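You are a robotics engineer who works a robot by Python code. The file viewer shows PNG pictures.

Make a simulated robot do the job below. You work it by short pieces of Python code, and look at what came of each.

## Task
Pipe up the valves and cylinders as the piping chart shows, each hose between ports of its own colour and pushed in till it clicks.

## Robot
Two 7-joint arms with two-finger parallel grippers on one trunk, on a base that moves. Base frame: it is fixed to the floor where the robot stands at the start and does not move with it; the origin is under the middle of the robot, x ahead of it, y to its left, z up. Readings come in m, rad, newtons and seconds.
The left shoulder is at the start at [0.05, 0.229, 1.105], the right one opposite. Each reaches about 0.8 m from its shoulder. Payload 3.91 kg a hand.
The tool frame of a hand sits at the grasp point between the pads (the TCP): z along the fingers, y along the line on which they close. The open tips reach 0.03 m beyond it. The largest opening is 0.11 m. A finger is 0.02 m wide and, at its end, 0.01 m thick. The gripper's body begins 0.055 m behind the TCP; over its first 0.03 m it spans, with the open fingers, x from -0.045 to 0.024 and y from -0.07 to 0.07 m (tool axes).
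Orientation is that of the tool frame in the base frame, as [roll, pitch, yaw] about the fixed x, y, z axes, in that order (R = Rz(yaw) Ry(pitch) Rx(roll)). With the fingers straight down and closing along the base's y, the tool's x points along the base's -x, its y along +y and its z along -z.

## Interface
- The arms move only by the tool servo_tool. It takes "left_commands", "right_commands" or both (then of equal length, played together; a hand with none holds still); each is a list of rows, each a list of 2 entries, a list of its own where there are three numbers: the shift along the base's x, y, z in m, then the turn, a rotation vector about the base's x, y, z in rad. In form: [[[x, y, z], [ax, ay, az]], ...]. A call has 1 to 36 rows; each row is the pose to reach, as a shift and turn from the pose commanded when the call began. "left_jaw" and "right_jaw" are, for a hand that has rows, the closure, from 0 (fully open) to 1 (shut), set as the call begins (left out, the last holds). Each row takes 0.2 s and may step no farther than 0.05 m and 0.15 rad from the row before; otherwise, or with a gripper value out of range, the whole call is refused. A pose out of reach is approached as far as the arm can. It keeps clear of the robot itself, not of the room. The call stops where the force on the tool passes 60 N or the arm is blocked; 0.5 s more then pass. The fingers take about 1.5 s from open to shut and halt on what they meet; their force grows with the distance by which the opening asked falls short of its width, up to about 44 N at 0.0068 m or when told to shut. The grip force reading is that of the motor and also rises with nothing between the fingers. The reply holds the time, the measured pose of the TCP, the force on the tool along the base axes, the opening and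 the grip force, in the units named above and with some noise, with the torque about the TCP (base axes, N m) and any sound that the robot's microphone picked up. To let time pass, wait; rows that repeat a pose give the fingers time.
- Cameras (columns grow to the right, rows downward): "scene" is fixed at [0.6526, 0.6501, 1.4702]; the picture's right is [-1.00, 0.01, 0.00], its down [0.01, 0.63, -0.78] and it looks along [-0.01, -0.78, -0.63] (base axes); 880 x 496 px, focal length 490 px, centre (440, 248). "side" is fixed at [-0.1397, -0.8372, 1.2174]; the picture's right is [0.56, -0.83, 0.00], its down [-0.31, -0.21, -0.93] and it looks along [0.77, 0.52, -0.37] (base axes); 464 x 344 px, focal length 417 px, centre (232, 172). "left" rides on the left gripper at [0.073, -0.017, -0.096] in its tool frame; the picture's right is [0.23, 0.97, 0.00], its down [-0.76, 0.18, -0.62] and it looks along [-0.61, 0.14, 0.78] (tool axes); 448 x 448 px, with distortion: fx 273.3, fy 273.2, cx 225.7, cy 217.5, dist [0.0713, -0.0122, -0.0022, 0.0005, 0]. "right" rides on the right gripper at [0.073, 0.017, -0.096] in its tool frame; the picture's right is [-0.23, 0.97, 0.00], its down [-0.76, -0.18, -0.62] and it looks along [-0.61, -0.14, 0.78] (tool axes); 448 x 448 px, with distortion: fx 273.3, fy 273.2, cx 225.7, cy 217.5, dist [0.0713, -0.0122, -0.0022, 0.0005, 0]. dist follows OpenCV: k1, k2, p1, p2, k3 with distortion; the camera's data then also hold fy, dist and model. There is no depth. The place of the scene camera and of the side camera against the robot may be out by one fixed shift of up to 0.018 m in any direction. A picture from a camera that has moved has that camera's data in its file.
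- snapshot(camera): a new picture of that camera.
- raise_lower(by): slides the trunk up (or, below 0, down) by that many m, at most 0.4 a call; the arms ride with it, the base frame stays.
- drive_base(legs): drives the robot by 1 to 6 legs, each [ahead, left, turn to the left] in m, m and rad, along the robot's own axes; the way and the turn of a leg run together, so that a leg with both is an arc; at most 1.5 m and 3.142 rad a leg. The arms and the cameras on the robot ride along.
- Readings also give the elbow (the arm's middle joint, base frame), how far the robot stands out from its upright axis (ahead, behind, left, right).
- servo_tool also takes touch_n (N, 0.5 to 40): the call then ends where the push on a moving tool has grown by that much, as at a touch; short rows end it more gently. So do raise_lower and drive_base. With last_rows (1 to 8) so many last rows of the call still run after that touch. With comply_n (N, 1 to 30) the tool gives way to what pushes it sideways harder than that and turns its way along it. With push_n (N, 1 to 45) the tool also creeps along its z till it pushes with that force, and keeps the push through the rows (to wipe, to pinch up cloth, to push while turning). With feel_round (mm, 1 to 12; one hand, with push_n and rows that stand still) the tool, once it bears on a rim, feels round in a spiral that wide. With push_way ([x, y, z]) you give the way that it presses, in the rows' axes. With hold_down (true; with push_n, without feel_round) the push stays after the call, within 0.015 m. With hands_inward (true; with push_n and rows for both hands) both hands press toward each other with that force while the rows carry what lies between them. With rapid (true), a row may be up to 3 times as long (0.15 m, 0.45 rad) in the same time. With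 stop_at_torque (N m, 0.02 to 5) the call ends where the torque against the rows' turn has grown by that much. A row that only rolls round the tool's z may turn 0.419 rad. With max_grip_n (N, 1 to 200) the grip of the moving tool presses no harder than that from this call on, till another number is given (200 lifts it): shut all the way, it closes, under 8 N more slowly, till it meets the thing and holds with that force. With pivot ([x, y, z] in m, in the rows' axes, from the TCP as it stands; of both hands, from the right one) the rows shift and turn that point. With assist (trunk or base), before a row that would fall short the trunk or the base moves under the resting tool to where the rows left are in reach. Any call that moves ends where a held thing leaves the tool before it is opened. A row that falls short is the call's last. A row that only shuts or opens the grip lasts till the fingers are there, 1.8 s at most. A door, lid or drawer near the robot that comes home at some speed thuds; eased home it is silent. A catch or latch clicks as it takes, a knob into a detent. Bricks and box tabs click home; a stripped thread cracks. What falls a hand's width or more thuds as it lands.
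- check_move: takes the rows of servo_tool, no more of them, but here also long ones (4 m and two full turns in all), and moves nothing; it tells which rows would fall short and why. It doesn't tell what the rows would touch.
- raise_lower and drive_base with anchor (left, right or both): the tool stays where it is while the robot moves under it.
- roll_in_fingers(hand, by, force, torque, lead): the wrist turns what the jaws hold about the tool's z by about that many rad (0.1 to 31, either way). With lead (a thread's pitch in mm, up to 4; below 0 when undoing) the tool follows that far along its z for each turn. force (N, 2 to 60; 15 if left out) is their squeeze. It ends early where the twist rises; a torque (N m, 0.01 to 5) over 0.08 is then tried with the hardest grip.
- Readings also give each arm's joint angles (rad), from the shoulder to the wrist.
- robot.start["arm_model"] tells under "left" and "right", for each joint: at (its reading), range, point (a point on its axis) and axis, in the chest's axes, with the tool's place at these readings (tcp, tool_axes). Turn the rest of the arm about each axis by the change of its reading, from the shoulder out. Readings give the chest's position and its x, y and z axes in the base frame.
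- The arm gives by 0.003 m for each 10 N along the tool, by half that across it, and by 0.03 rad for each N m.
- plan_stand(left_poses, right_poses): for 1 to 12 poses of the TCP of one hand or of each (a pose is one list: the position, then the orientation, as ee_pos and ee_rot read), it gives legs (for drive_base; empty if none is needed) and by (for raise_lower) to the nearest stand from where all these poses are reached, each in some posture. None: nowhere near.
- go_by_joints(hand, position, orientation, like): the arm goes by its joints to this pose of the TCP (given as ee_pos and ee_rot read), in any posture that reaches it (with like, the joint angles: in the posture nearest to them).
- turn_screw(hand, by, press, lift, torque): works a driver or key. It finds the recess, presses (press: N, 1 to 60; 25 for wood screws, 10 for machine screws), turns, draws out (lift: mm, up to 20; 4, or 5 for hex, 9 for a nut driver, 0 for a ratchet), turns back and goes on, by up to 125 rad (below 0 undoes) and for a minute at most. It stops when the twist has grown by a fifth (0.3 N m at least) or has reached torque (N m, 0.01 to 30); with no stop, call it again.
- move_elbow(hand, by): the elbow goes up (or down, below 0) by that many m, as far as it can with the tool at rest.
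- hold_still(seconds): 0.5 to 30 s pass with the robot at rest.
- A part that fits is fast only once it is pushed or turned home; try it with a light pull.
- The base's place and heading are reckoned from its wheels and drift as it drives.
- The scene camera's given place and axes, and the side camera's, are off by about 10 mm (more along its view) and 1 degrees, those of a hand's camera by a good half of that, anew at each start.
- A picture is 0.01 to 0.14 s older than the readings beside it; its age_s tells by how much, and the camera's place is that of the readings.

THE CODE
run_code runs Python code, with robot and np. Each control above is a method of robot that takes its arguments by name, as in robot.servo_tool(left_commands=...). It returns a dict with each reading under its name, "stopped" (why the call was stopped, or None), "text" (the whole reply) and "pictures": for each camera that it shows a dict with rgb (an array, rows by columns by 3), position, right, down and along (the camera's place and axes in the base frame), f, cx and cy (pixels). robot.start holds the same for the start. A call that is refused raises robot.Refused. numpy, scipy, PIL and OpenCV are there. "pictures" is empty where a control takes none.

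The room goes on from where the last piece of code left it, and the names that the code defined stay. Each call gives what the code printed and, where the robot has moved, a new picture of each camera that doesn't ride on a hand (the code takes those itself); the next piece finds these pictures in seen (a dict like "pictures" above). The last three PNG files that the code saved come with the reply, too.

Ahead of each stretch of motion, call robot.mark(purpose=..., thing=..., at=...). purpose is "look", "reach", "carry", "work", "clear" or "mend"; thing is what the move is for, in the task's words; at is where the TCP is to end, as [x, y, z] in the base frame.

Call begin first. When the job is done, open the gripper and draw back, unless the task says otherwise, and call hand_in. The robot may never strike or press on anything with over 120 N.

Request:
begin()

```text
The code runs in /workdir/runs/start0.
clock: 0.0
left_ee_pos: [0.3493, -0.0474, 1.0937]
left_ee_rot: [3.14, 0.0, 3.141]
left_contact_force: [-0.4, -0.1, 0.1]
left_ft_torque: [-0.01, -0.01, 0.0]
left_width: 0.1101
left_gripper_force: 0.2
left_joint angles: [1.843, 0.096, -1.279, 1.642, -1.265, 1.855, -1.511]
left_elbow: [0.3447, 0.2393, 1.1935]
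right_ee_pos: [0.3339, -0.3464, 1.0521]
right_ee_rot: [3.141, -0.001, -3.14]
right_contact_force: [-0.4, 0.6, -0.2]
right_ft_torque: [-0.01, 0.02, 0.04]
right_width: 0.11
right_gripper_force: 0.0
right_joint angles: [-0.103, 1.984, 0.372, 2.108, -1.087, 1.567, -2.505]
right_elbow: [0.0837, -0.5097, 1.2347]
trunk travel left (down, up): [-0.325, 0.178]
robot x, y, heading: [0.0002, -0.0021, 0.002]
stands out: [0.411, 0.295, 0.295, 0.583]
chest position: [0.0002, 0.0001, 1.1045]
chest axes: [[1.0, 0.0, 0.0], [0.0, 1.0, 0.0], [0.0, 0.0, 1.0]]
at 0 s; pictures: scene, side
```

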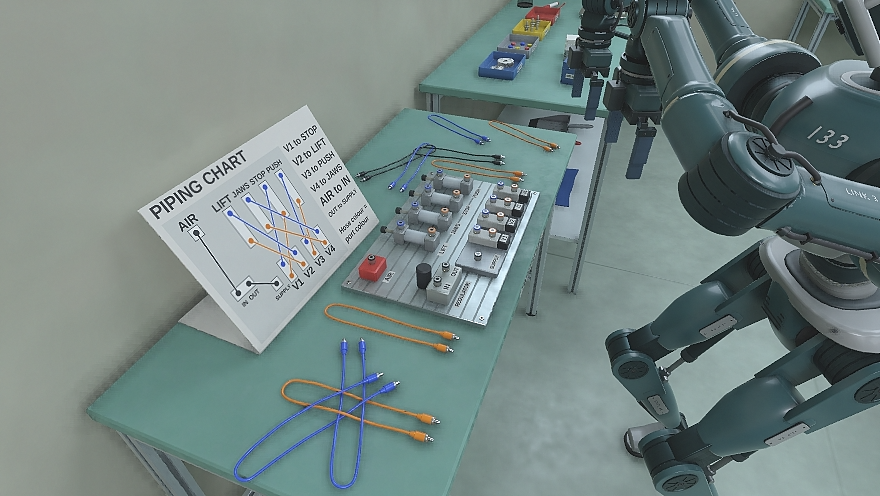

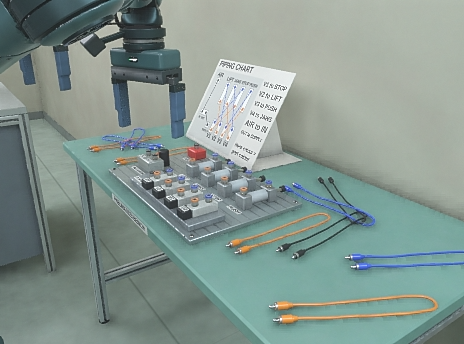

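```python
from PIL import Image
import cv2, json
print(robot.start.keys())
print({k:v for k,v in robot.start.items() if k not in ('pictures','text')})
P={}
for c in ['scene','side','left','right']:
    r=robot.snapshot(camera=c)
    P[c]=r['pictures'][c]
    print(c,{k:v for k,v in P[c].items() if k!='rgb'})
def save(a,name,box=None,s=1):
    im=Image.fromarray(np.asarray(a).astype(np.uint8))
    if box: im=im.crop(box)
    if s!=1: im=im.resize((int(im.width*s),int(im.height*s)),Image.LANCZOS)
    im.save(name)
save(P['scene']['rgb'],'a.png',(130,95,390,360),4)
save(P['scene']['rgb'],'b.png',(330,100,580,340),4.5)
save(np.hstack([P['left']['rgb'],P['right']['rgb']]),'c.png',None,1.6)
```

```text
dict_keys(['stopped', 'text', 'clock', 'left_ee_pos', 'left_ee_rot', 'left_contact_force', 'left_ft_torque', 'left_width', 'left_gripper_force', 'left_joint angles', 'left_elbow', 'right_ee_pos', 'right_ee_rot', 'right_contact_force', 'right_ft_torque', 'right_width', 'right_gripper_force', 'right_joint angles', 'right_elbow', 'trunk travel left (down, up)', 'robot x, y, heading', 'stands out', 'chest position', 'chest axes', 'pictures', 'arm_model'])
{'stopped': None, 'clock': 0.0, 'left_ee_pos': [0.3493, -0.0474, 1.0937], 'left_ee_rot': [3.14, 0.0, 3.141], 'left_contact_force': [-0.4, -0.1, 0.1], 'left_ft_torque': [-0.01, -0.01, 0.0], 'left_width': 0.1101, 'left_gripper_force': 0.2, 'left_joint angles': [1.843, 0.096, -1.279, 1.642, -1.265, 1.855, -1.511], 'left_elbow': [0.3447, 0.2393, 1.1935], 'right_ee_pos': [0.3339, -0.3464, 1.0521], 'right_ee_rot': [3.141, -0.001, -3.14], 'right_contact_force': [-0.4, 0.6, -0.2], 'right_ft_torque': [-0.01, 0.02, 0.04], 'right_width': 0.11, 'right_gripper_force': 0.0, 'right_joint angles': [-0.103, 1.984, 0.372, 2.108, -1.087, 1.567, -2.505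], 'right_elbow': [0.0837, -0.5097, 1.2347], 'trunk travel left (down, up)': [-0.325, 0.178], 'robot x, y, heading': [0.0002, -0.0021, 0.002], 'stands out': [0.411, 0.295, 0.295, 0.583], 'chest position': [0.0002, 0.0001, 1.1045], 'chest axes': [[1.0, 0.0, 0.0], [0.0, 1.0, 0.0], [0.0, 0.0, 1.0]], 'arm_model': {'left': {'at': [1.84324, 0.09652, -1.2795, 1.64305, -1.26536, 1.85581, -1.51058], 'range': [[-1.15192, 2.96706], [-0.40143, 2.56563], [-2.56563, 2.56563], [0.03491, 2.51327], [-2.86234, 2.86234], [-2.00713, 2.00713], [-3.00197, 3.00197]], 'point': [[0.05, 0.1646, 0.0], [0.05, 0.229, 0.0], [0.1392, 0.238, 0.0249], [0.3474, 0.2398, 0.089], [0.361, 0.1484, 0.1218], [0.3493, -0.047, 0.1792], [0.3493, -0.047, 0.1242]], 'axis': [[0.0, -1.0, 0.0], [-0.269, 0.0, 0.9631], [-0.9587, -0.0963, -0.2678], [0.2843, -0.2858, -0.9151], [0.0577, 0.9579, -0.2812], [0.9982, -0.06, 0.0003], [-0.0003, 0.0, 1.0]], 'slides': [False, False, False, False, False, False, False], 'tcp': [0.3493, -0.047, -0.0108], 'tool_axes': [[-1.0, -0.0001, -0.0003], [-0.0001, 1.0, 0.0], [0.0003, 0.0, -1.0]]}, 'right': {'at': [-0.10263, 1.98514, 0.37193, 2.10836, -1.08769, 1.56783, -2.50507], 'range': [[-1.15192, 2.96706], [-0.40143, 2.56563], [-2.56563, 2.56563], [0.03491, 2.51327], [-2.86234, 2.86234], [-2.00713, 2.00713], [-3.00197, 3.00197]], 'point': [[0.05, -0.1646, 0.0], [0.05, -0.229, 0.0], [0.0538, -0.3141, 0.0372], [0.082, -0.5098, 0.1288], [0.1698, -0.467, 0.1379], [0.3338, -0.3457, 0.1373], [0.3338, -0.3457, 0.0823]], 'axis': [[0.0, -1.0, 0.0], [-0.9947, 0.0, 0.1025], [0.0413, -0.9154, 0.4004], [-0.2741, 0.375, 0.8856], [0.8041, 0.5944, -0.0029], [-0.5944, 0.8042, 0.0], [0.0, 0.0001, -1.0]], 'slides': [False, False, False, False, False, False, False], 'tcp': [0.3338, -0.3457, -0.0527], 'tool_axes':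 [[-1.0, 0.0, 0.0], [0.0, 1.0, 0.0001], [0.0, 0.0001, -1.0]]}}}
scene {'position': array([0.6526, 0.6501, 1.4702]), 'right': array([-1.    ,  0.0092,  0.    ]), 'down': array([ 0.0058,  0.6313, -0.7755]), 'along': array([-0.0072, -0.7755, -0.6313]), 'f': 489.5, 'cx': 440.0, 'cy': 248.0, 'age_s': 0.022}
side {'position': array([-0.1397, -0.8372,  1.2174]), 'right': array([ 0.5561, -0.8311,  0.    ]), 'down': array([-0.3094, -0.207 , -0.9281]), 'along': array([ 0.7714,  0.5162, -0.3723]), 'f': 416.8, 'cx': 232.0, 'cy': 172.0, 'age_s': 0.052}
left {'position': array([ 0.2777, -0.0642,  1.1894]), 'right': array([-2.266e-01,  9.740e-01,  7.000e-04]), 'down': array([0.7609, 0.1766, 0.6243]), 'along': array([ 0.608 ,  0.142 , -0.7812]), 'f': 273.3, 'cx': 225.7, 'cy': 217.5, 'fy': 273.2, 'dist': array([ 0.0713, -0.0122, -0.0022,  0.0005,  0.    ]), 'model': 'radial', 'age_s': 0.024}
right {'position': array([ 0.2619, -0.3274,  1.1496]), 'right': array([2.270e-01, 9.739e-01, 1.000e-04]), 'down': array([ 0.7621, -0.1776,  0.6226]), 'along': array([ 0.6064, -0.1413, -0.7825]), 'f': 273.3, 'cx': 225.7, 'cy': 217.5, 'fy': 273.2, 'dist': array([ 0.0713, -0.0122, -0.0022,  0.0005,  0.    ]), 'model': 'radial', 'age_s': 0.048}
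at 0 s; pictures: a.png, b.png, c.png
```

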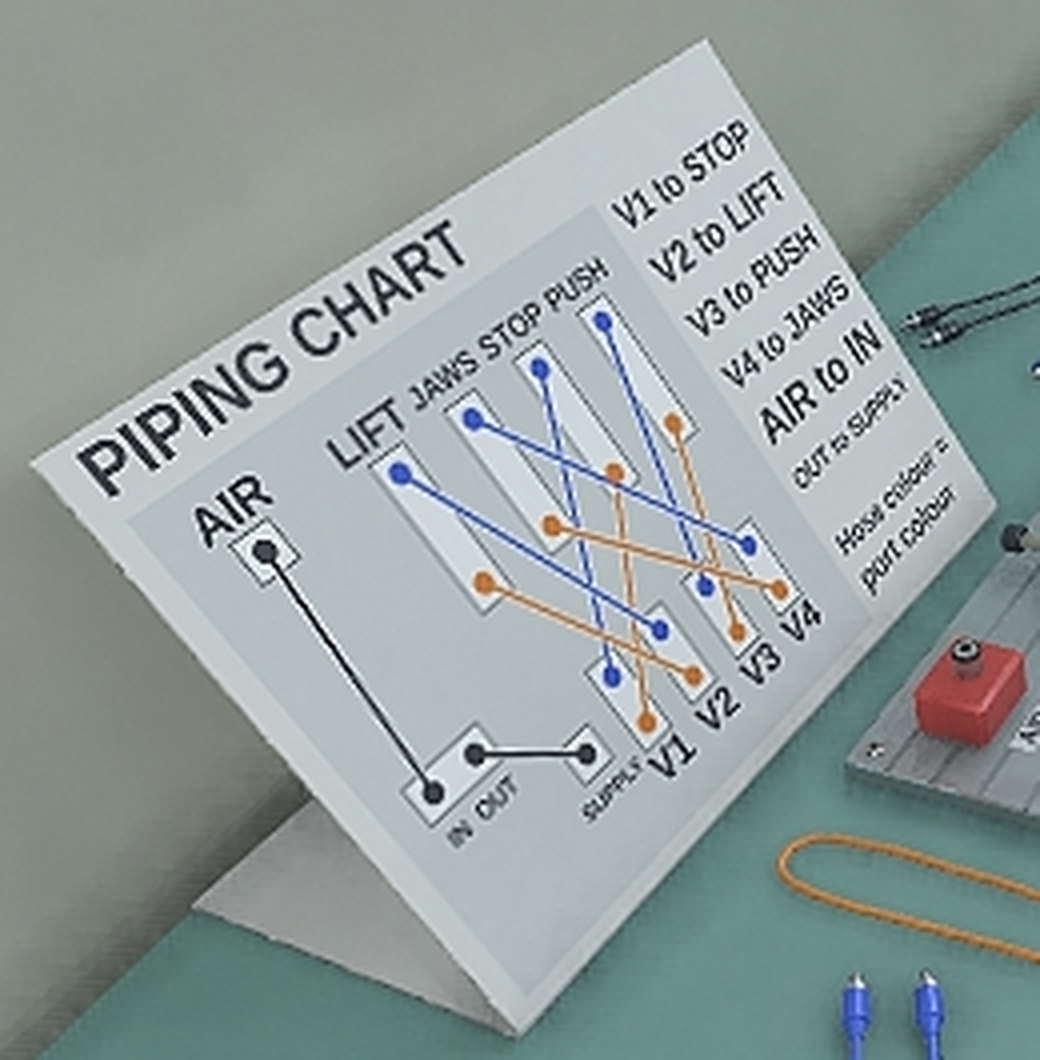

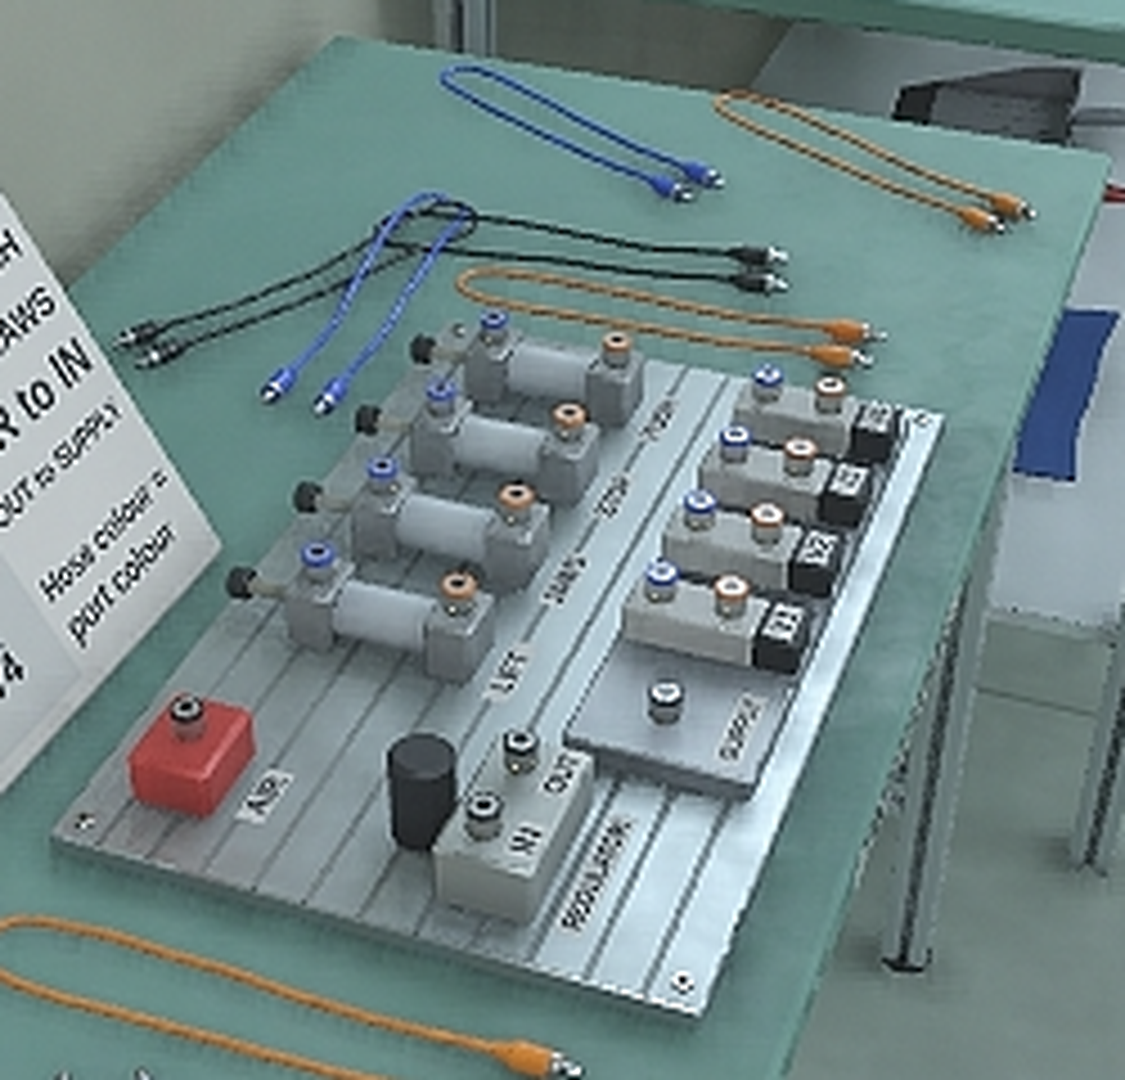

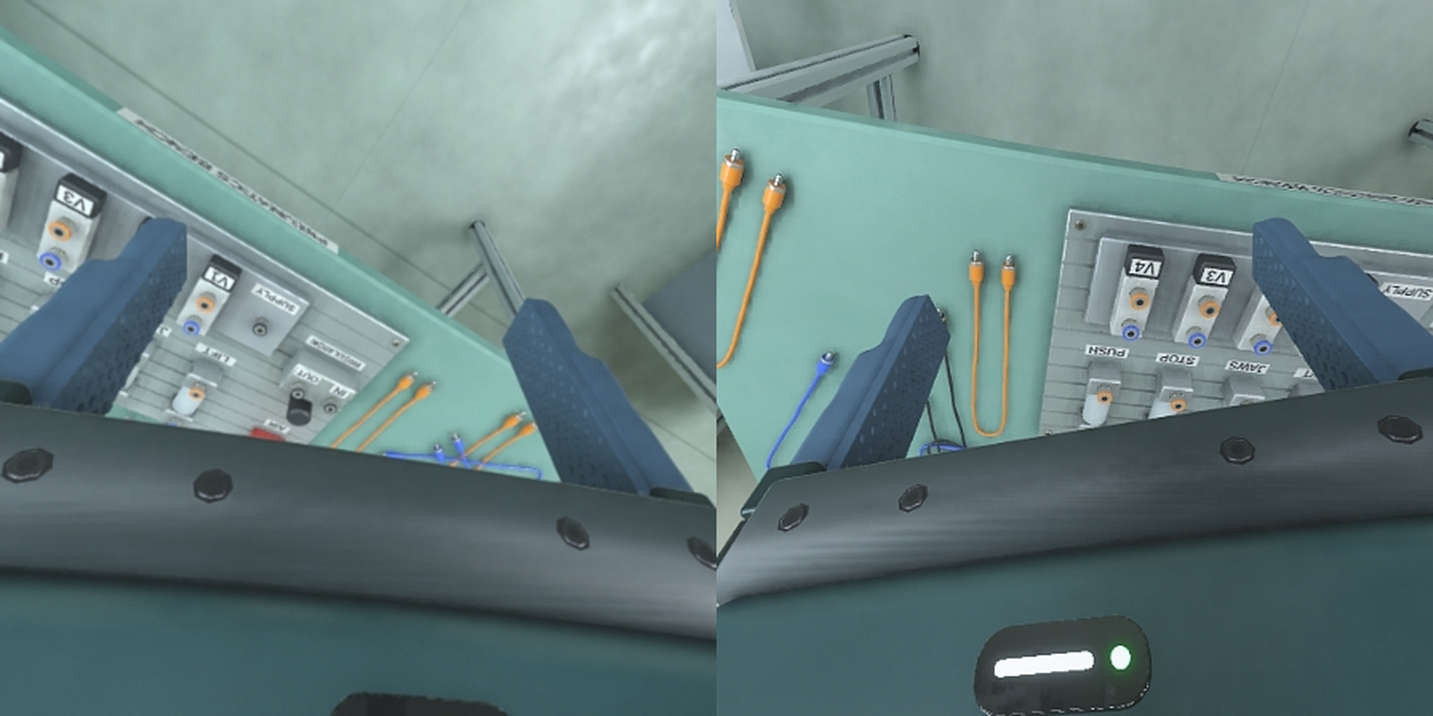

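```python
from scipy.spatial.transform import Rotation as Rot
from scipy.optimize import least_squares
import time
def snap(c,n=1):
    ims=[];
    for i in range(n):
        r=robot.snapshot(camera=c); p=r['pictures'][c]; ims.append(p['rgb'].astype(float))
    p=dict(p); p['rgb']=np.mean(ims,0); p['cam']=c; p['read']={k:v for k,v in r.items() if k not in('pictures','text')}
    return p
P0={c:snap(c,6) for c in ['scene','side','left','right']}
print(robot.snapshot(camera='right')['text'])
from PIL import ImageDraw
def crop(p,box,s,grid=10,pts=None,gamma=1.0):
    a=np.clip(p['rgb'] if isinstance(p,dict) else p,0,255)
    a=(255*(a/255.)**gamma)
    im=Image.fromarray(a.astype(np.uint8)).crop(box)
    im=im.resize((int(im.width*s),int(im.height*s)),Image.BICUBIC)
    d=ImageDraw.Draw(im)
    if grid:
        for x in range((box[0]//grid+1)*grid,box[2],grid):
            X=(x-box[0]+.5)*s; d.line([(X,0),(X,6)],fill=(255,255,0)); 
            if x%(2*grid)==0:d.text((X-8,7),str(x),fill=(255,255,0))
        for y in range((box[1]//grid+1)*grid,box[3],grid):
            Y=(y-box[1]+.5)*s; d.line([(0,Y),(6,Y)],fill=(255,255,0)); 
            if y%(2*grid)==0:d.text((8,Y-5),str(y),fill=(255,255,0))
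    if pts is not None:
        for q in pts:
            X=(q[0]-box[0]+.5)*s;Y=(q[1]-box[1]+.5)*s
            d.line([(X-4,Y),(X+4,Y)],fill=(255,0,0));d.line([(X,Y-4),(X,Y+4)],fill=(255,0,0))
    return im
crop(P0['scene'],(220,290,480,496),5).save('a.png')
crop(P0['side'],(80,110,464,340),3.6).save('b.png')
crop(P0['right'],(0,60,448,320),3.2).save('c.png')
```

```text
taken
at 0 s; pictures: a.png, b.png, c.png
```

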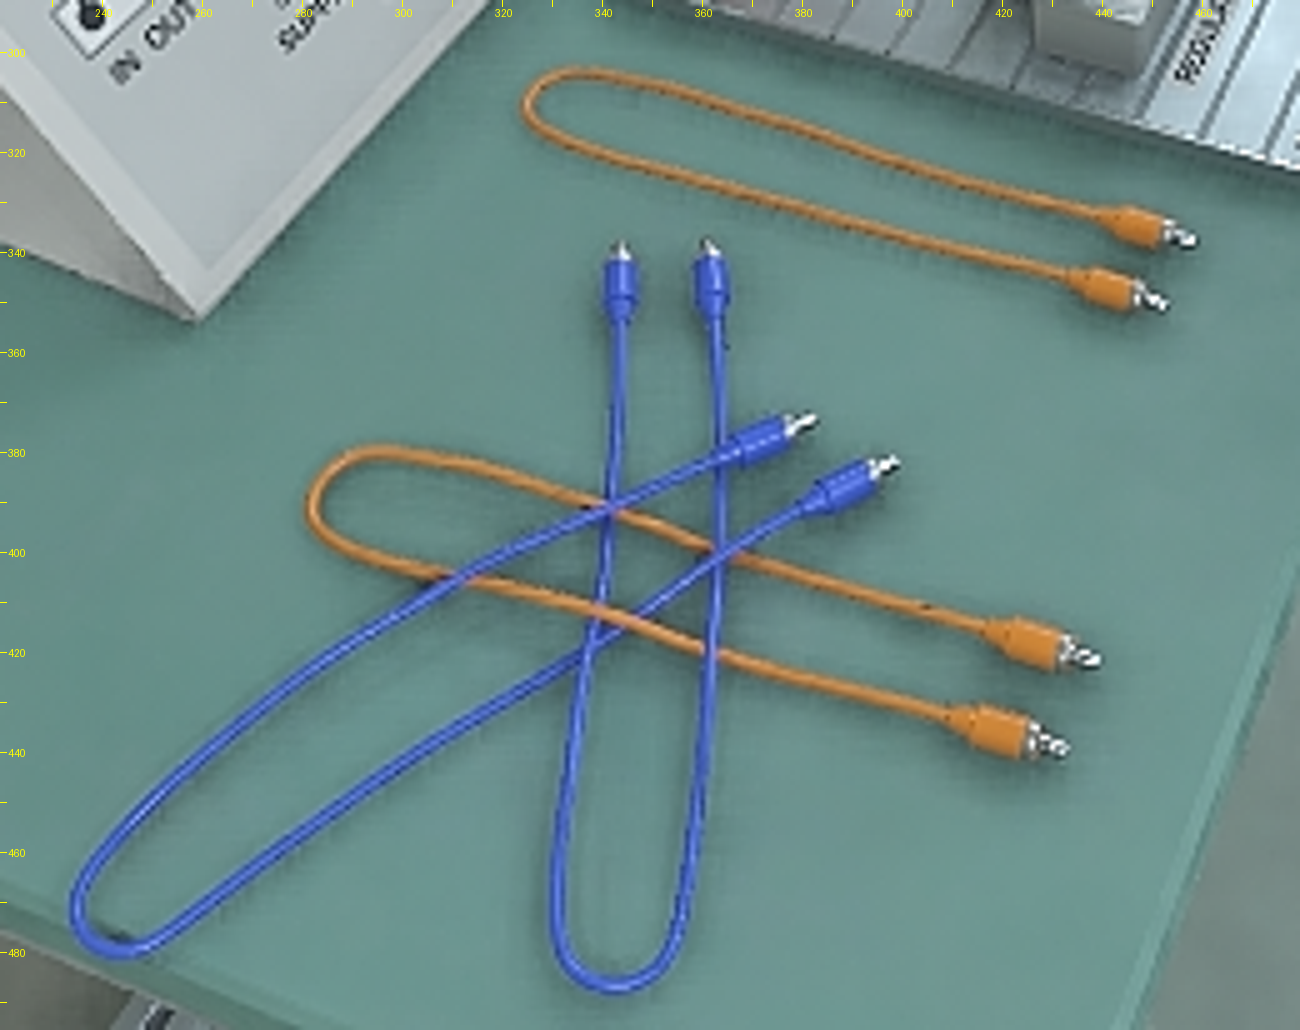

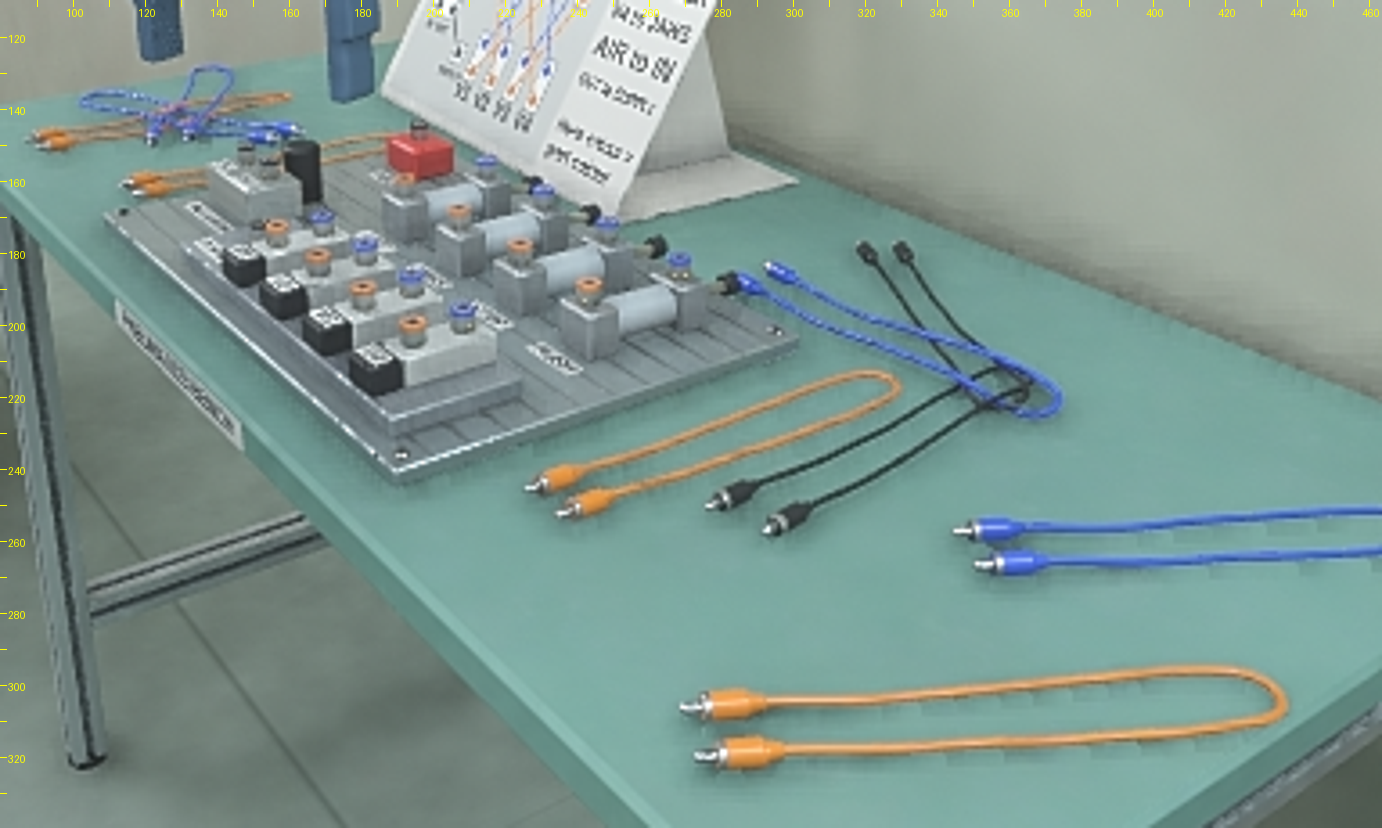

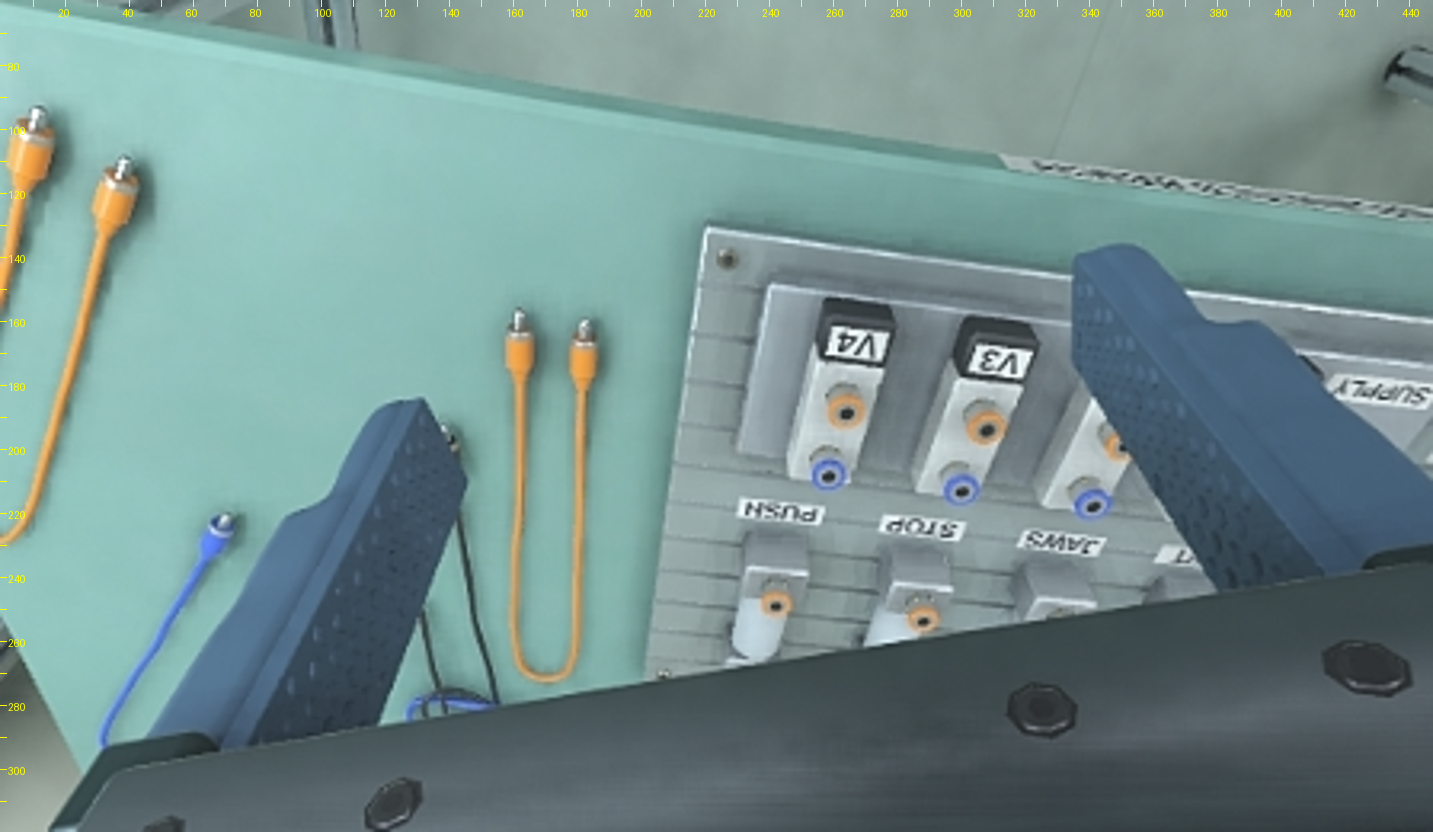

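```python
crop(P0['scene'],(340,160,545,330),6.5).save('a.png')
crop(P0['side'],(100,130,310,250),6.5).save('b.png')
crop(P0['left'],(0,80,360,310),4).save('c.png')
```

```text
at 0 s; pictures: a.png, b.png, c.png
```

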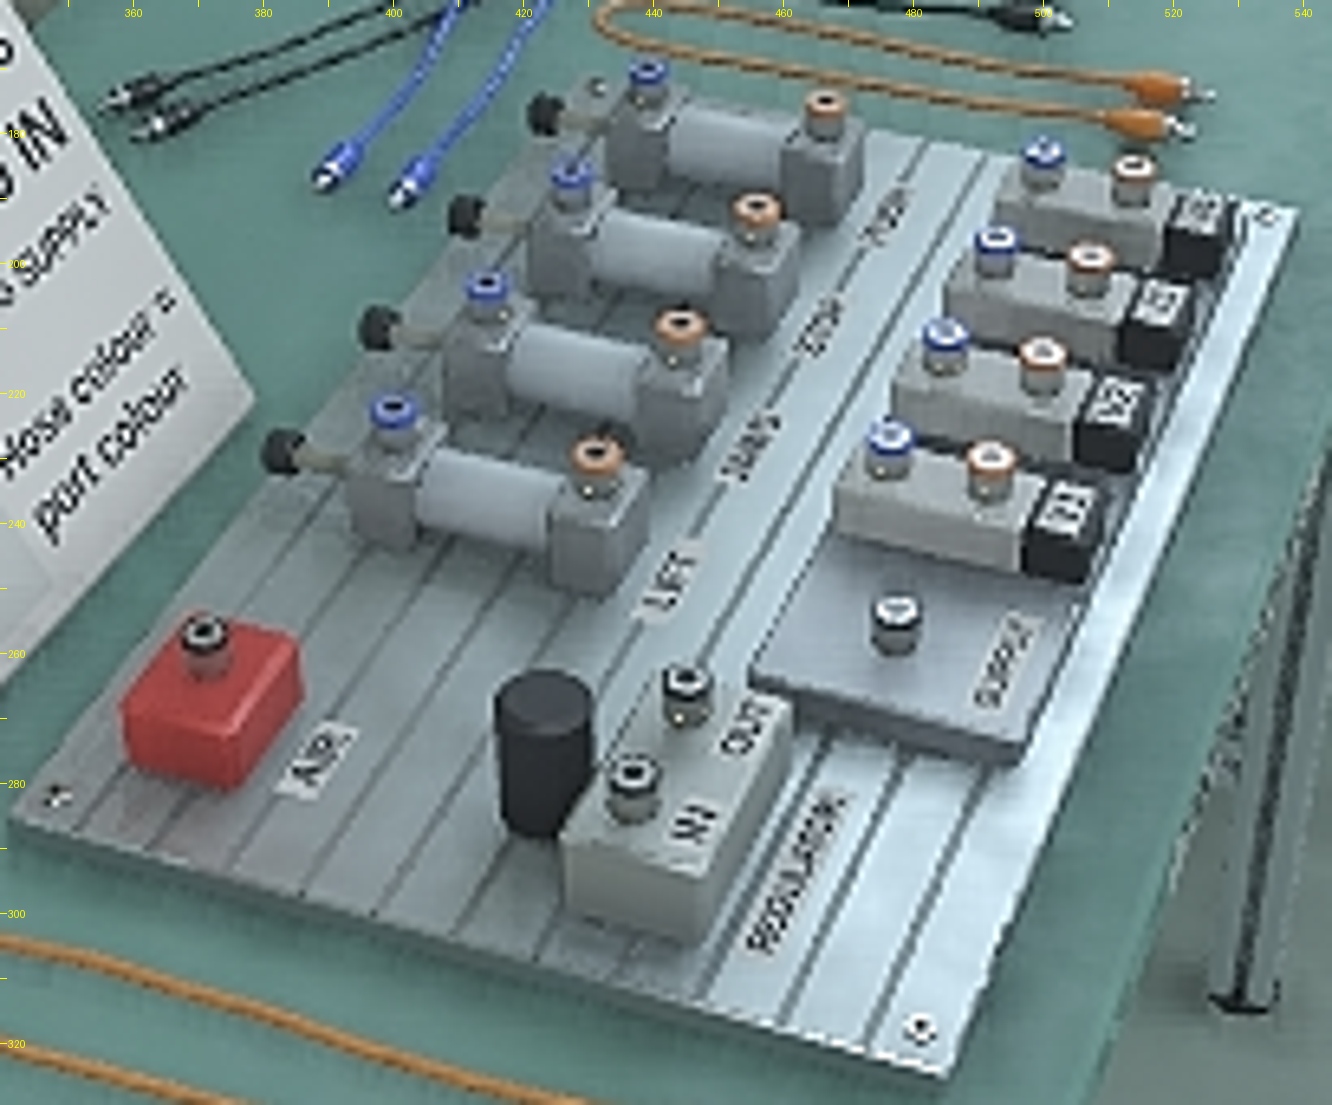

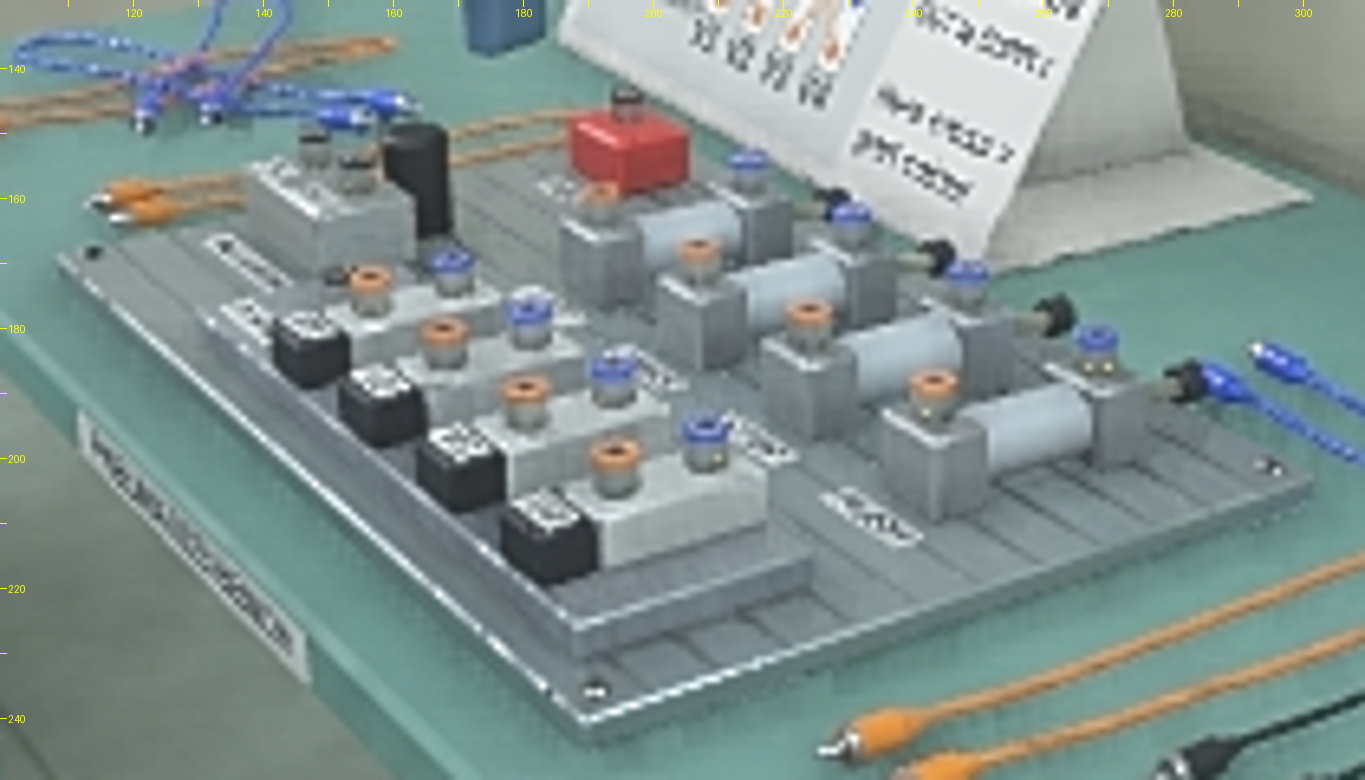

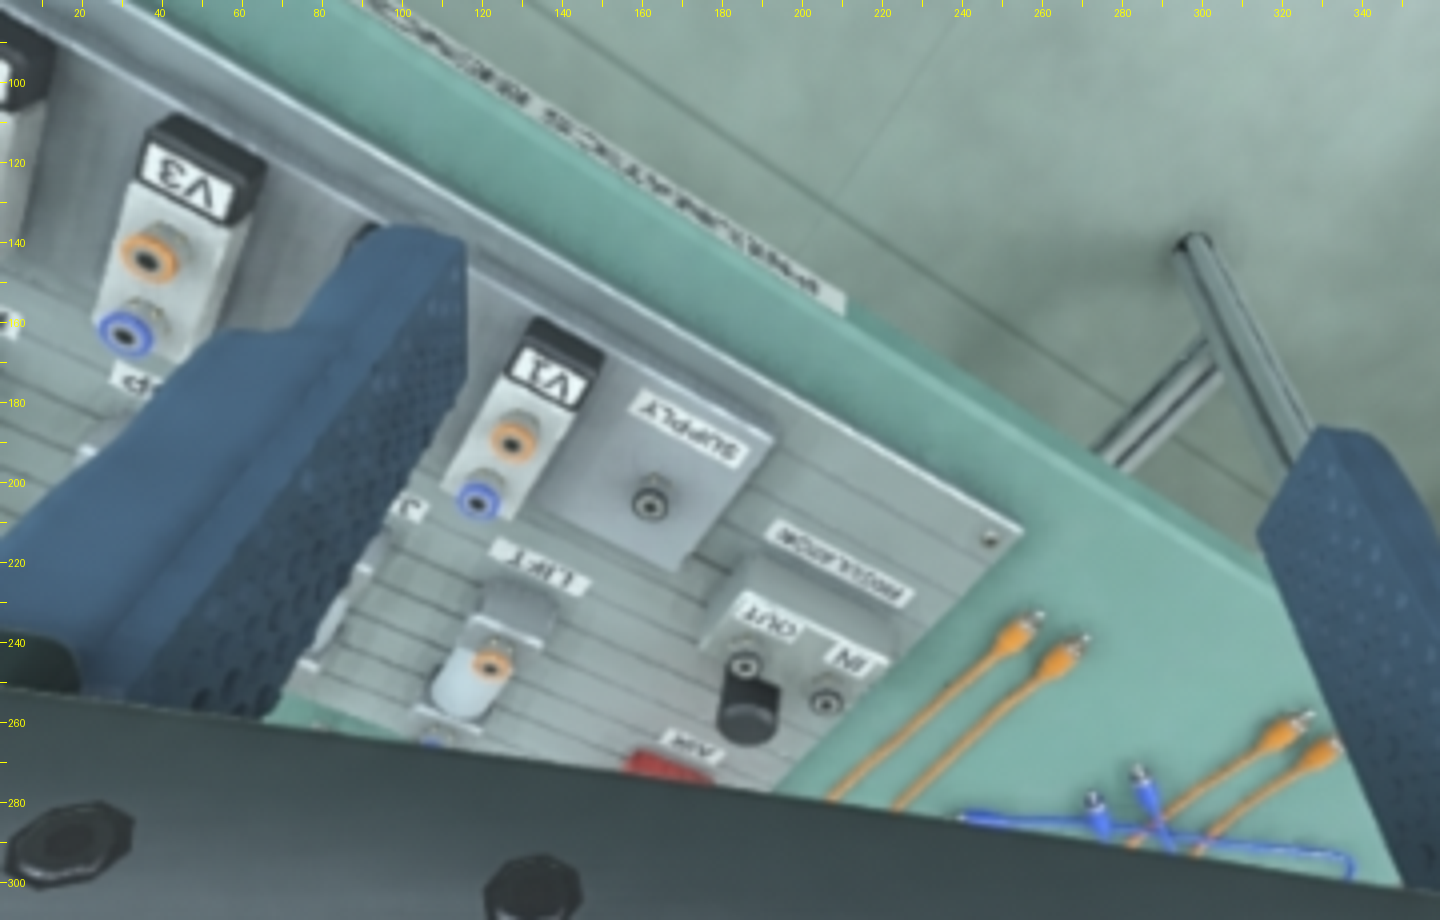

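```python
def camR(p): 
    M=np.array([p['right'],p['down'],p['along']],float).T
    U,_,Vt=np.linalg.svd(M); return U@Vt
CORR={c:np.zeros(6) for c in ['scene','side','left','right']}  # camera-frame correction: rotvec, shift
def campose(p,corr=None):
    c=CORR[p['cam']] if corr is None else corr
    R=camR(p); return R@Rot.from_rotvec(c[:3]).as_matrix(), np.array(p['position'])+R@c[3:]
def Kof(p): 
    return np.array([[p['f'],0,p['cx']],[0,p.get('fy',p['f']),p['cy']],[0,0,1.]]), np.array(p.get('dist',np.zeros(5)),float)
def proj(p,X,corr=None):
    R,t=campose(p,corr); X=np.atleast_2d(X); Y=(X-t)@R
    K,d=Kof(p); x=Y[:,0]/Y[:,2]; y=Y[:,1]/Y[:,2]; r2=x*x+y*y; k=1+d[0]*r2+d[1]*r2*r2
    xd=x*k+2*d[2]*x*y+d[3]*(r2+2*x*x); yd=y*k+d[2]*(r2+2*y*y)+2*d[3]*x*y
    return np.stack([K[0,0]*xd+K[0,2],K[1,1]*yd+K[1,2]],1)
def ray(p,uv,corr=None):
    R,t=campose(p,corr); K,d=Kof(p)
    n=cv2.undistortPoints(np.array(uv,float).reshape(1,1,2),K,d).ravel()
    v=R@np.array([n[0],n[1],1.]); return t,v/np.linalg.norm(v)
def onz(p,uv,z):
    t,v=ray(p,uv); return t+v*(z-t[2])/v[2]
def tri(obs):
    A=np.zeros((3,3));b=np.zeros(3)
    for p,uv in obs:
        t,v=ray(p,uv); M=np.eye(3)-np.outer(v,v); A+=M;b+=M@t
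    return np.linalg.solve(A,b)
def uvc(box,s,X,Y): return np.array([X/s+box[0]-.5,Y/s+box[1]-.5])
raw={'scene':((340,160),6.5,dict(PUSHb=(648,71),PUSHo=(825,103),STOPb=(572,173),STOPo=(757,208),JAWSb=(487,285),JAWSo=(680,324),LIFTb=(394,408),LIFTo=(596,454),V4b=(1044,151),V4o=(1134,167),V3b=(996,239),V3o=(1090,256),V2b=(945,333),V2o=(1042,352),V1b=(890,436),V1o=(991,458),SUPPLY=(897,609),OUT=(687,683),IN=(633,774),AIR=(204,633),sFL=(920,1029),sBL=(58,796),sFR=(1266,215),sBR=(597,88))),
'side':((100,130),6.5,dict(V4o=(616,451),V4b=(706,427),V3o=(526,386),V3b=(614,366),V2o=(444,328),V2b=(530,309),V1o=(370,276),V1b=(451,259),PUSHo=(934,379),PUSHb=(1097,335),STOPo=(810,310),STOPb=(968,270),JAWSo=(700,248),JAWSb=(851,212),LIFTo=(601,190),LIFTb=(749,158),AIR=(627,94),IN=(314,137),OUT=(357,163),SUPPLY=(341,274),sFR=(596,690),sBR=(1270,465),sFL=(94,253))),
'left':((0,80),4,dict(V3o=(147,260),V3b=(124,336),V1o=(511,444),V1b=(477,503),SUPPLY=(650,506),LIFTo=(490,667),OUT=(745,666),IN=(826,704),sFL=(990,539))),
'right':((0,60),3.2,dict(V4o=(847,413),V4b=(829,476),V3o=(987,430),V3b=(962,491),V2b=(1093,506),PUSHo=(776,605),STOPo=(923,621),sFR=(728,259)))}
OBS=[]
for c,(b,s,d) in raw.items():
    for k,xy in d.items(): OBS.append((P0[c],k,uvc(b,s,*xy)))
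names=[k for k in raw['scene'][2] if k!='sBL']
X0={k:tri([(p,uv) for p,n,uv in OBS if n==k]) for k in names}
cams=['scene','side','left','right']
def ba():
    def unpack(x): return {c:x[6*i:6*i+6] for i,c in enumerate(cams)},{k:x[24+3*i:27+3*i] for i,k in enumerate(names)}
    def res(x):
        C,X=unpack(x); r=[]
        for p,k,uv in OBS:
            if k in X: r+=list((proj(p,X[k],C[p['cam']])[0]-uv)/0.3)
        for c in cams:
            sr,st=(0.012,0.012) if c in('scene','side') else (0.006,0.003)
            r+=list(C[c][:3]/sr)+list(C[c][3:]/st)
        for grp in (['V%d%s'%(i,c) for i in (1,2,3,4) for c in 'bo'],[a+c for a in('LIFT','JAWS','STOP','PUSH') for c in 'bo'],['sFL','sFR','sBR'],['IN','OUT']):
            z=np.array([X[k][2] for k in grp]); r+=list((z-z.mean())/0.0003)
        return np.array(r)
    s=least_squares(res,np.concatenate([np.zeros(24)]+[X0[k] for k in names]))
    print('cost',s.cost,len(s.fun)); return unpack(s.x)
C,PORT=ba()
np.set_printoptions(precision=4,suppress=True,linewidth=160)
for c in cams: print(c,C[c]); CORR[c]=C[c]
for k in names: print(k,PORT[k],X0[k])
```

```text
cost 13.593043590143905 171
scene [-0.0018 -0.0033  0.0087  0.0046  0.0173  0.0095]
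side [ 0.0023 -0.0051  0.0018 -0.0039  0.0046  0.0046]
left [-0.0005  0.0033 -0.0038  0.0011  0.0007  0.003 ]
right [-0.0013 -0.0029  0.003  -0.0025  0.0011 -0.0035]
PUSHb [ 0.6427 -0.4038  0.8347] [ 0.6419 -0.4184  0.845 ]
PUSHo [ 0.5767 -0.3774  0.8348] [ 0.5754 -0.383   0.8439]
STOPb [ 0.671  -0.3321  0.8347] [ 0.6705 -0.347   0.8442]
STOPo [ 0.6051 -0.3057  0.8348] [ 0.6029 -0.3125  0.8437]
JAWSb [ 0.6995 -0.2597  0.8347] [ 0.6993 -0.2748  0.8435]
JAWSo [ 0.6335 -0.2342  0.8348] [ 0.6322 -0.2503  0.8441]
LIFTb [ 0.7281 -0.1883  0.8348] [ 0.7282 -0.2033  0.8434]
LIFTo [ 0.6617 -0.1619  0.8348] [ 0.6613 -0.172   0.8415]
V4b [ 0.4995 -0.338   0.8373] [ 0.4972 -0.3445  0.8474]
V4o [ 0.4683 -0.3254  0.8373] [ 0.4658 -0.3324  0.8485]
V3b [ 0.5222 -0.281   0.8372] [ 0.5196 -0.2867  0.845 ]
V3o [ 0.4908 -0.2684  0.8373] [ 0.4879 -0.2742  0.8462]
V2b [ 0.5447 -0.224   0.8372] [ 0.5413 -0.2329  0.8469]
V2o [ 0.5136 -0.2109  0.8374] [ 0.5104 -0.2291  0.8477]
V1b [ 0.5672 -0.1662  0.8373] [ 0.5658 -0.1762  0.8446]
V1o [ 0.536  -0.1537  0.8373] [ 0.5343 -0.1636  0.8452]
SUPPLY [ 0.569  -0.1034  0.8168] [ 0.5674 -0.1139  0.8241]
OUT [ 0.6352 -0.0514  0.834 ] [ 0.6341 -0.0618  0.8404]
IN [ 0.6511 -0.0115  0.834 ] [ 0.6499 -0.022   0.8403]
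AIR [ 0.7802 -0.0809  0.8305] [ 0.7812 -0.0958  0.8374]
sFL [0.5722 0.0476 0.7912] [0.5702 0.0365 0.7985]
sFR [ 0.4093 -0.3634  0.7912] [ 0.4074 -0.3697  0.8033]
sBR [ 0.663  -0.4645  0.7912] [ 0.6622 -0.4786  0.8022]
at 0 s; pictures: none, as the robot has not moved
```

```python
ang=np.arctan2(*( (PORT['V1b']-PORT['V4b'])[[0,1]]))
print(np.degrees(ang))
Bv=np.array([np.sin(ang),np.cos(ang),0]); Bu=np.array([np.cos(ang),-np.sin(ang),0])
RB=np.array([Bu,Bv,[0,0,1]]).T
def tob(X): return np.asarray(X)@RB
def fromb(X): return np.asarray(X)@RB.T
for k in names: print(k,tob(PORT[k]))
def rect(p,z,u0,u1,v0,v1,res=0.001,gridc=True):
    us=np.arange(u1,u0,-res); vs=np.arange(v1,v0,-res)
    V,U=np.meshgrid(vs,us); X=fromb(np.stack([U.ravel(),V.ravel(),np.full(U.size,z)],1))
    uv=proj(p,X).astype(np.float32).reshape(U.shape+(2,))
    im=cv2.remap(p['rgb'].astype(np.float32),uv[...,0],uv[...,1],cv2.INTER_CUBIC)
    im=Image.fromarray(np.clip(im,0,255).astype(np.uint8)); d=ImageDraw.Draw(im)
    st=0.05 if res>0.0004 else 0.01
    for u in np.arange(np.ceil(u0/st)*st,u1,st):
        y=(u1-u)/res; d.line([(0,y),(8,y)],fill=(255,255,0)); d.text((10,y-5),'%.2f'%u,fill=(255,255,0))
    for v in np.arange(np.ceil(v0/st)*st,v1,st):
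        x=(v1-v)/res; d.line([(x,0),(x,8)],fill=(255,255,0)); d.text((x-10,10),'%.2f'%v,fill=(255,255,0))
    return im
rect(P0['scene'],0.786,0.45,1.15,-0.65,0.8,0.001).save('a.png')
rect(P0['side'],0.786,0.45,1.15,-0.65,0.05,0.0006).save('b.png')
```

```text
21.51347409007681
PUSHb [ 0.746  -0.14    0.8347]
PUSHo [ 0.675  -0.1396  0.8348]
STOPb [ 0.746  -0.0628  0.8347]
STOPo [ 0.675  -0.0625  0.8348]
JAWSb [0.746  0.015  0.8347]
JAWSo [0.6752 0.0145 0.8348]
LIFTb [0.7464 0.0918 0.8348]
LIFTo [0.675  0.092  0.8348]
V4b [ 0.5886 -0.1313  0.8373]
V4o [ 0.555  -0.131   0.8373]
V3b [ 0.5888 -0.0699  0.8372]
V3o [ 0.5551 -0.0697  0.8373]
V2b [ 0.5889 -0.0086  0.8372]
V2o [ 0.5552 -0.0078  0.8374]
V1b [0.5886 0.0534 0.8373]
V1o [0.555  0.0535 0.8373]
SUPPLY [0.5673 0.1125 0.8168]
OUT [0.6098 0.1851 0.834 ]
IN [0.6099 0.228  0.834 ]
AIR [0.7555 0.2109 0.8305]
sFL [0.5149 0.2541 0.7912]
sFR [ 0.514  -0.188   0.7912]
sBR [ 0.7872 -0.189   0.7912]
at 0 s; pictures: a.png, b.png
```

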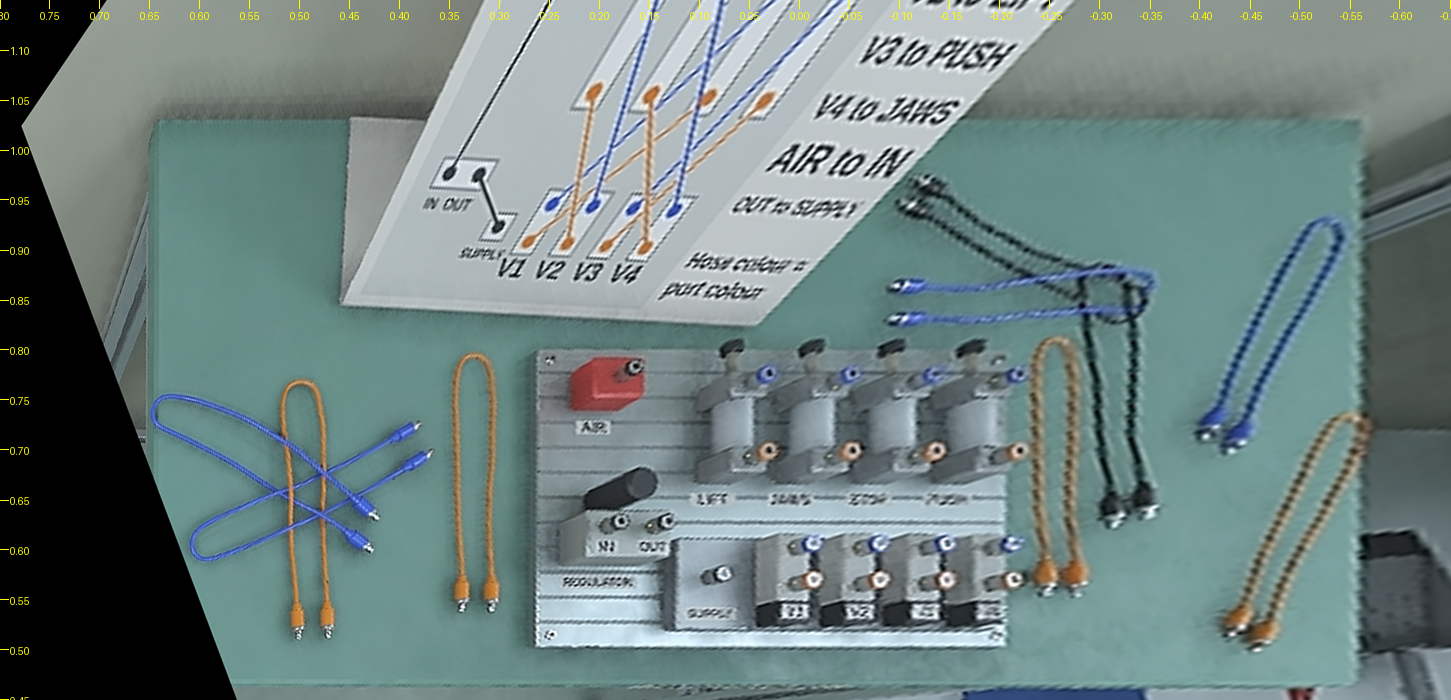

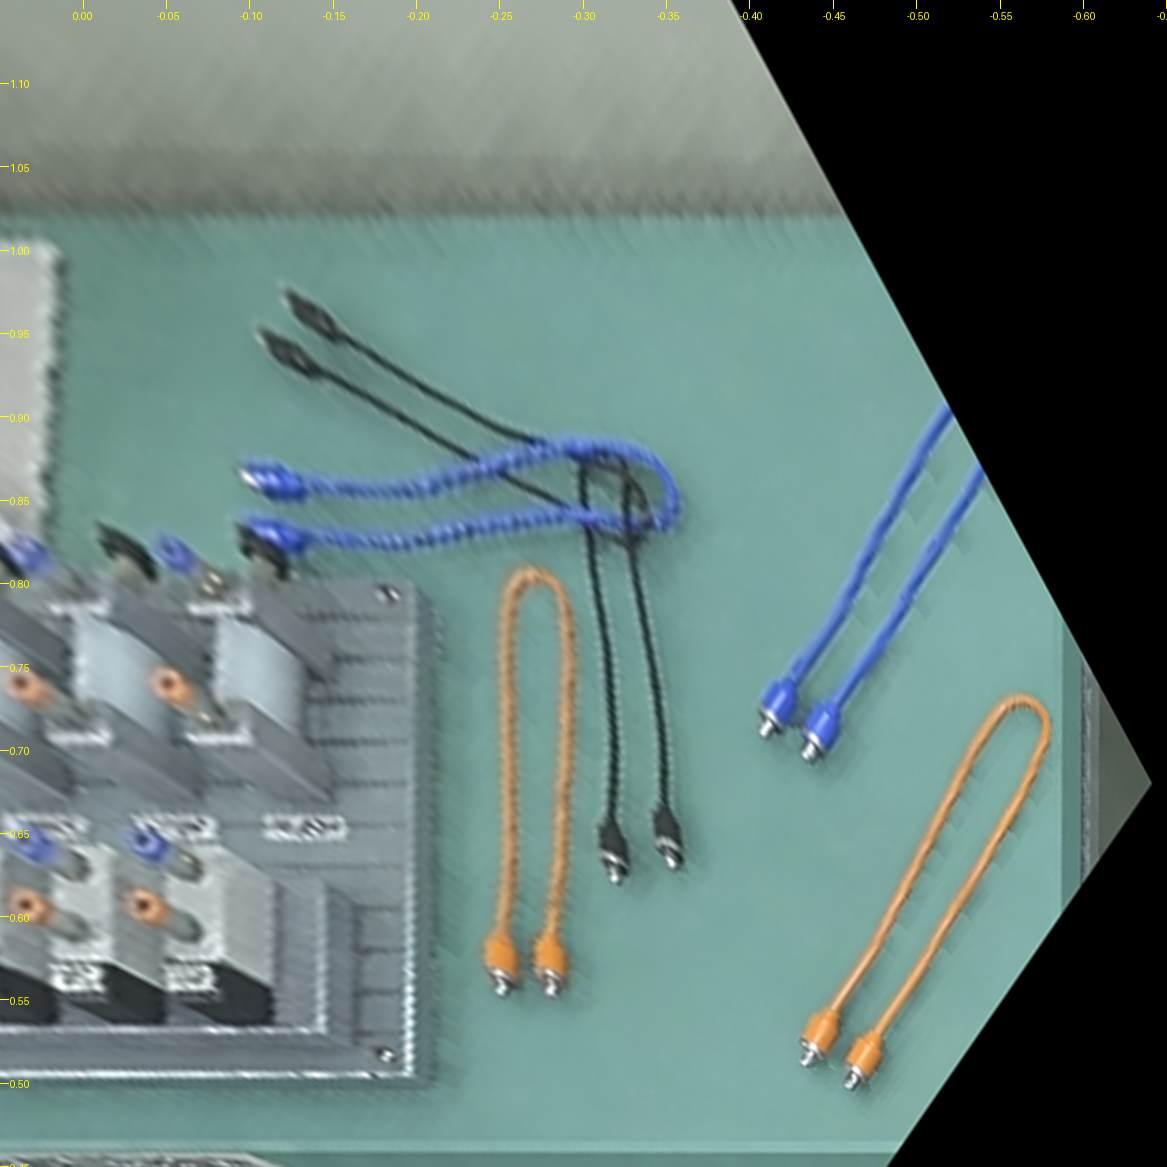

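```python
crop(P0['scene'],(290,360,410,440),11).save('a.png')
crop(P0['side'],(270,170,390,265),11).save('b.png')
crop(P0['side'],(70,0,220,150),7).save('c.png')
```

```text
at 0 s; pictures: a.png, b.png, c.png
```

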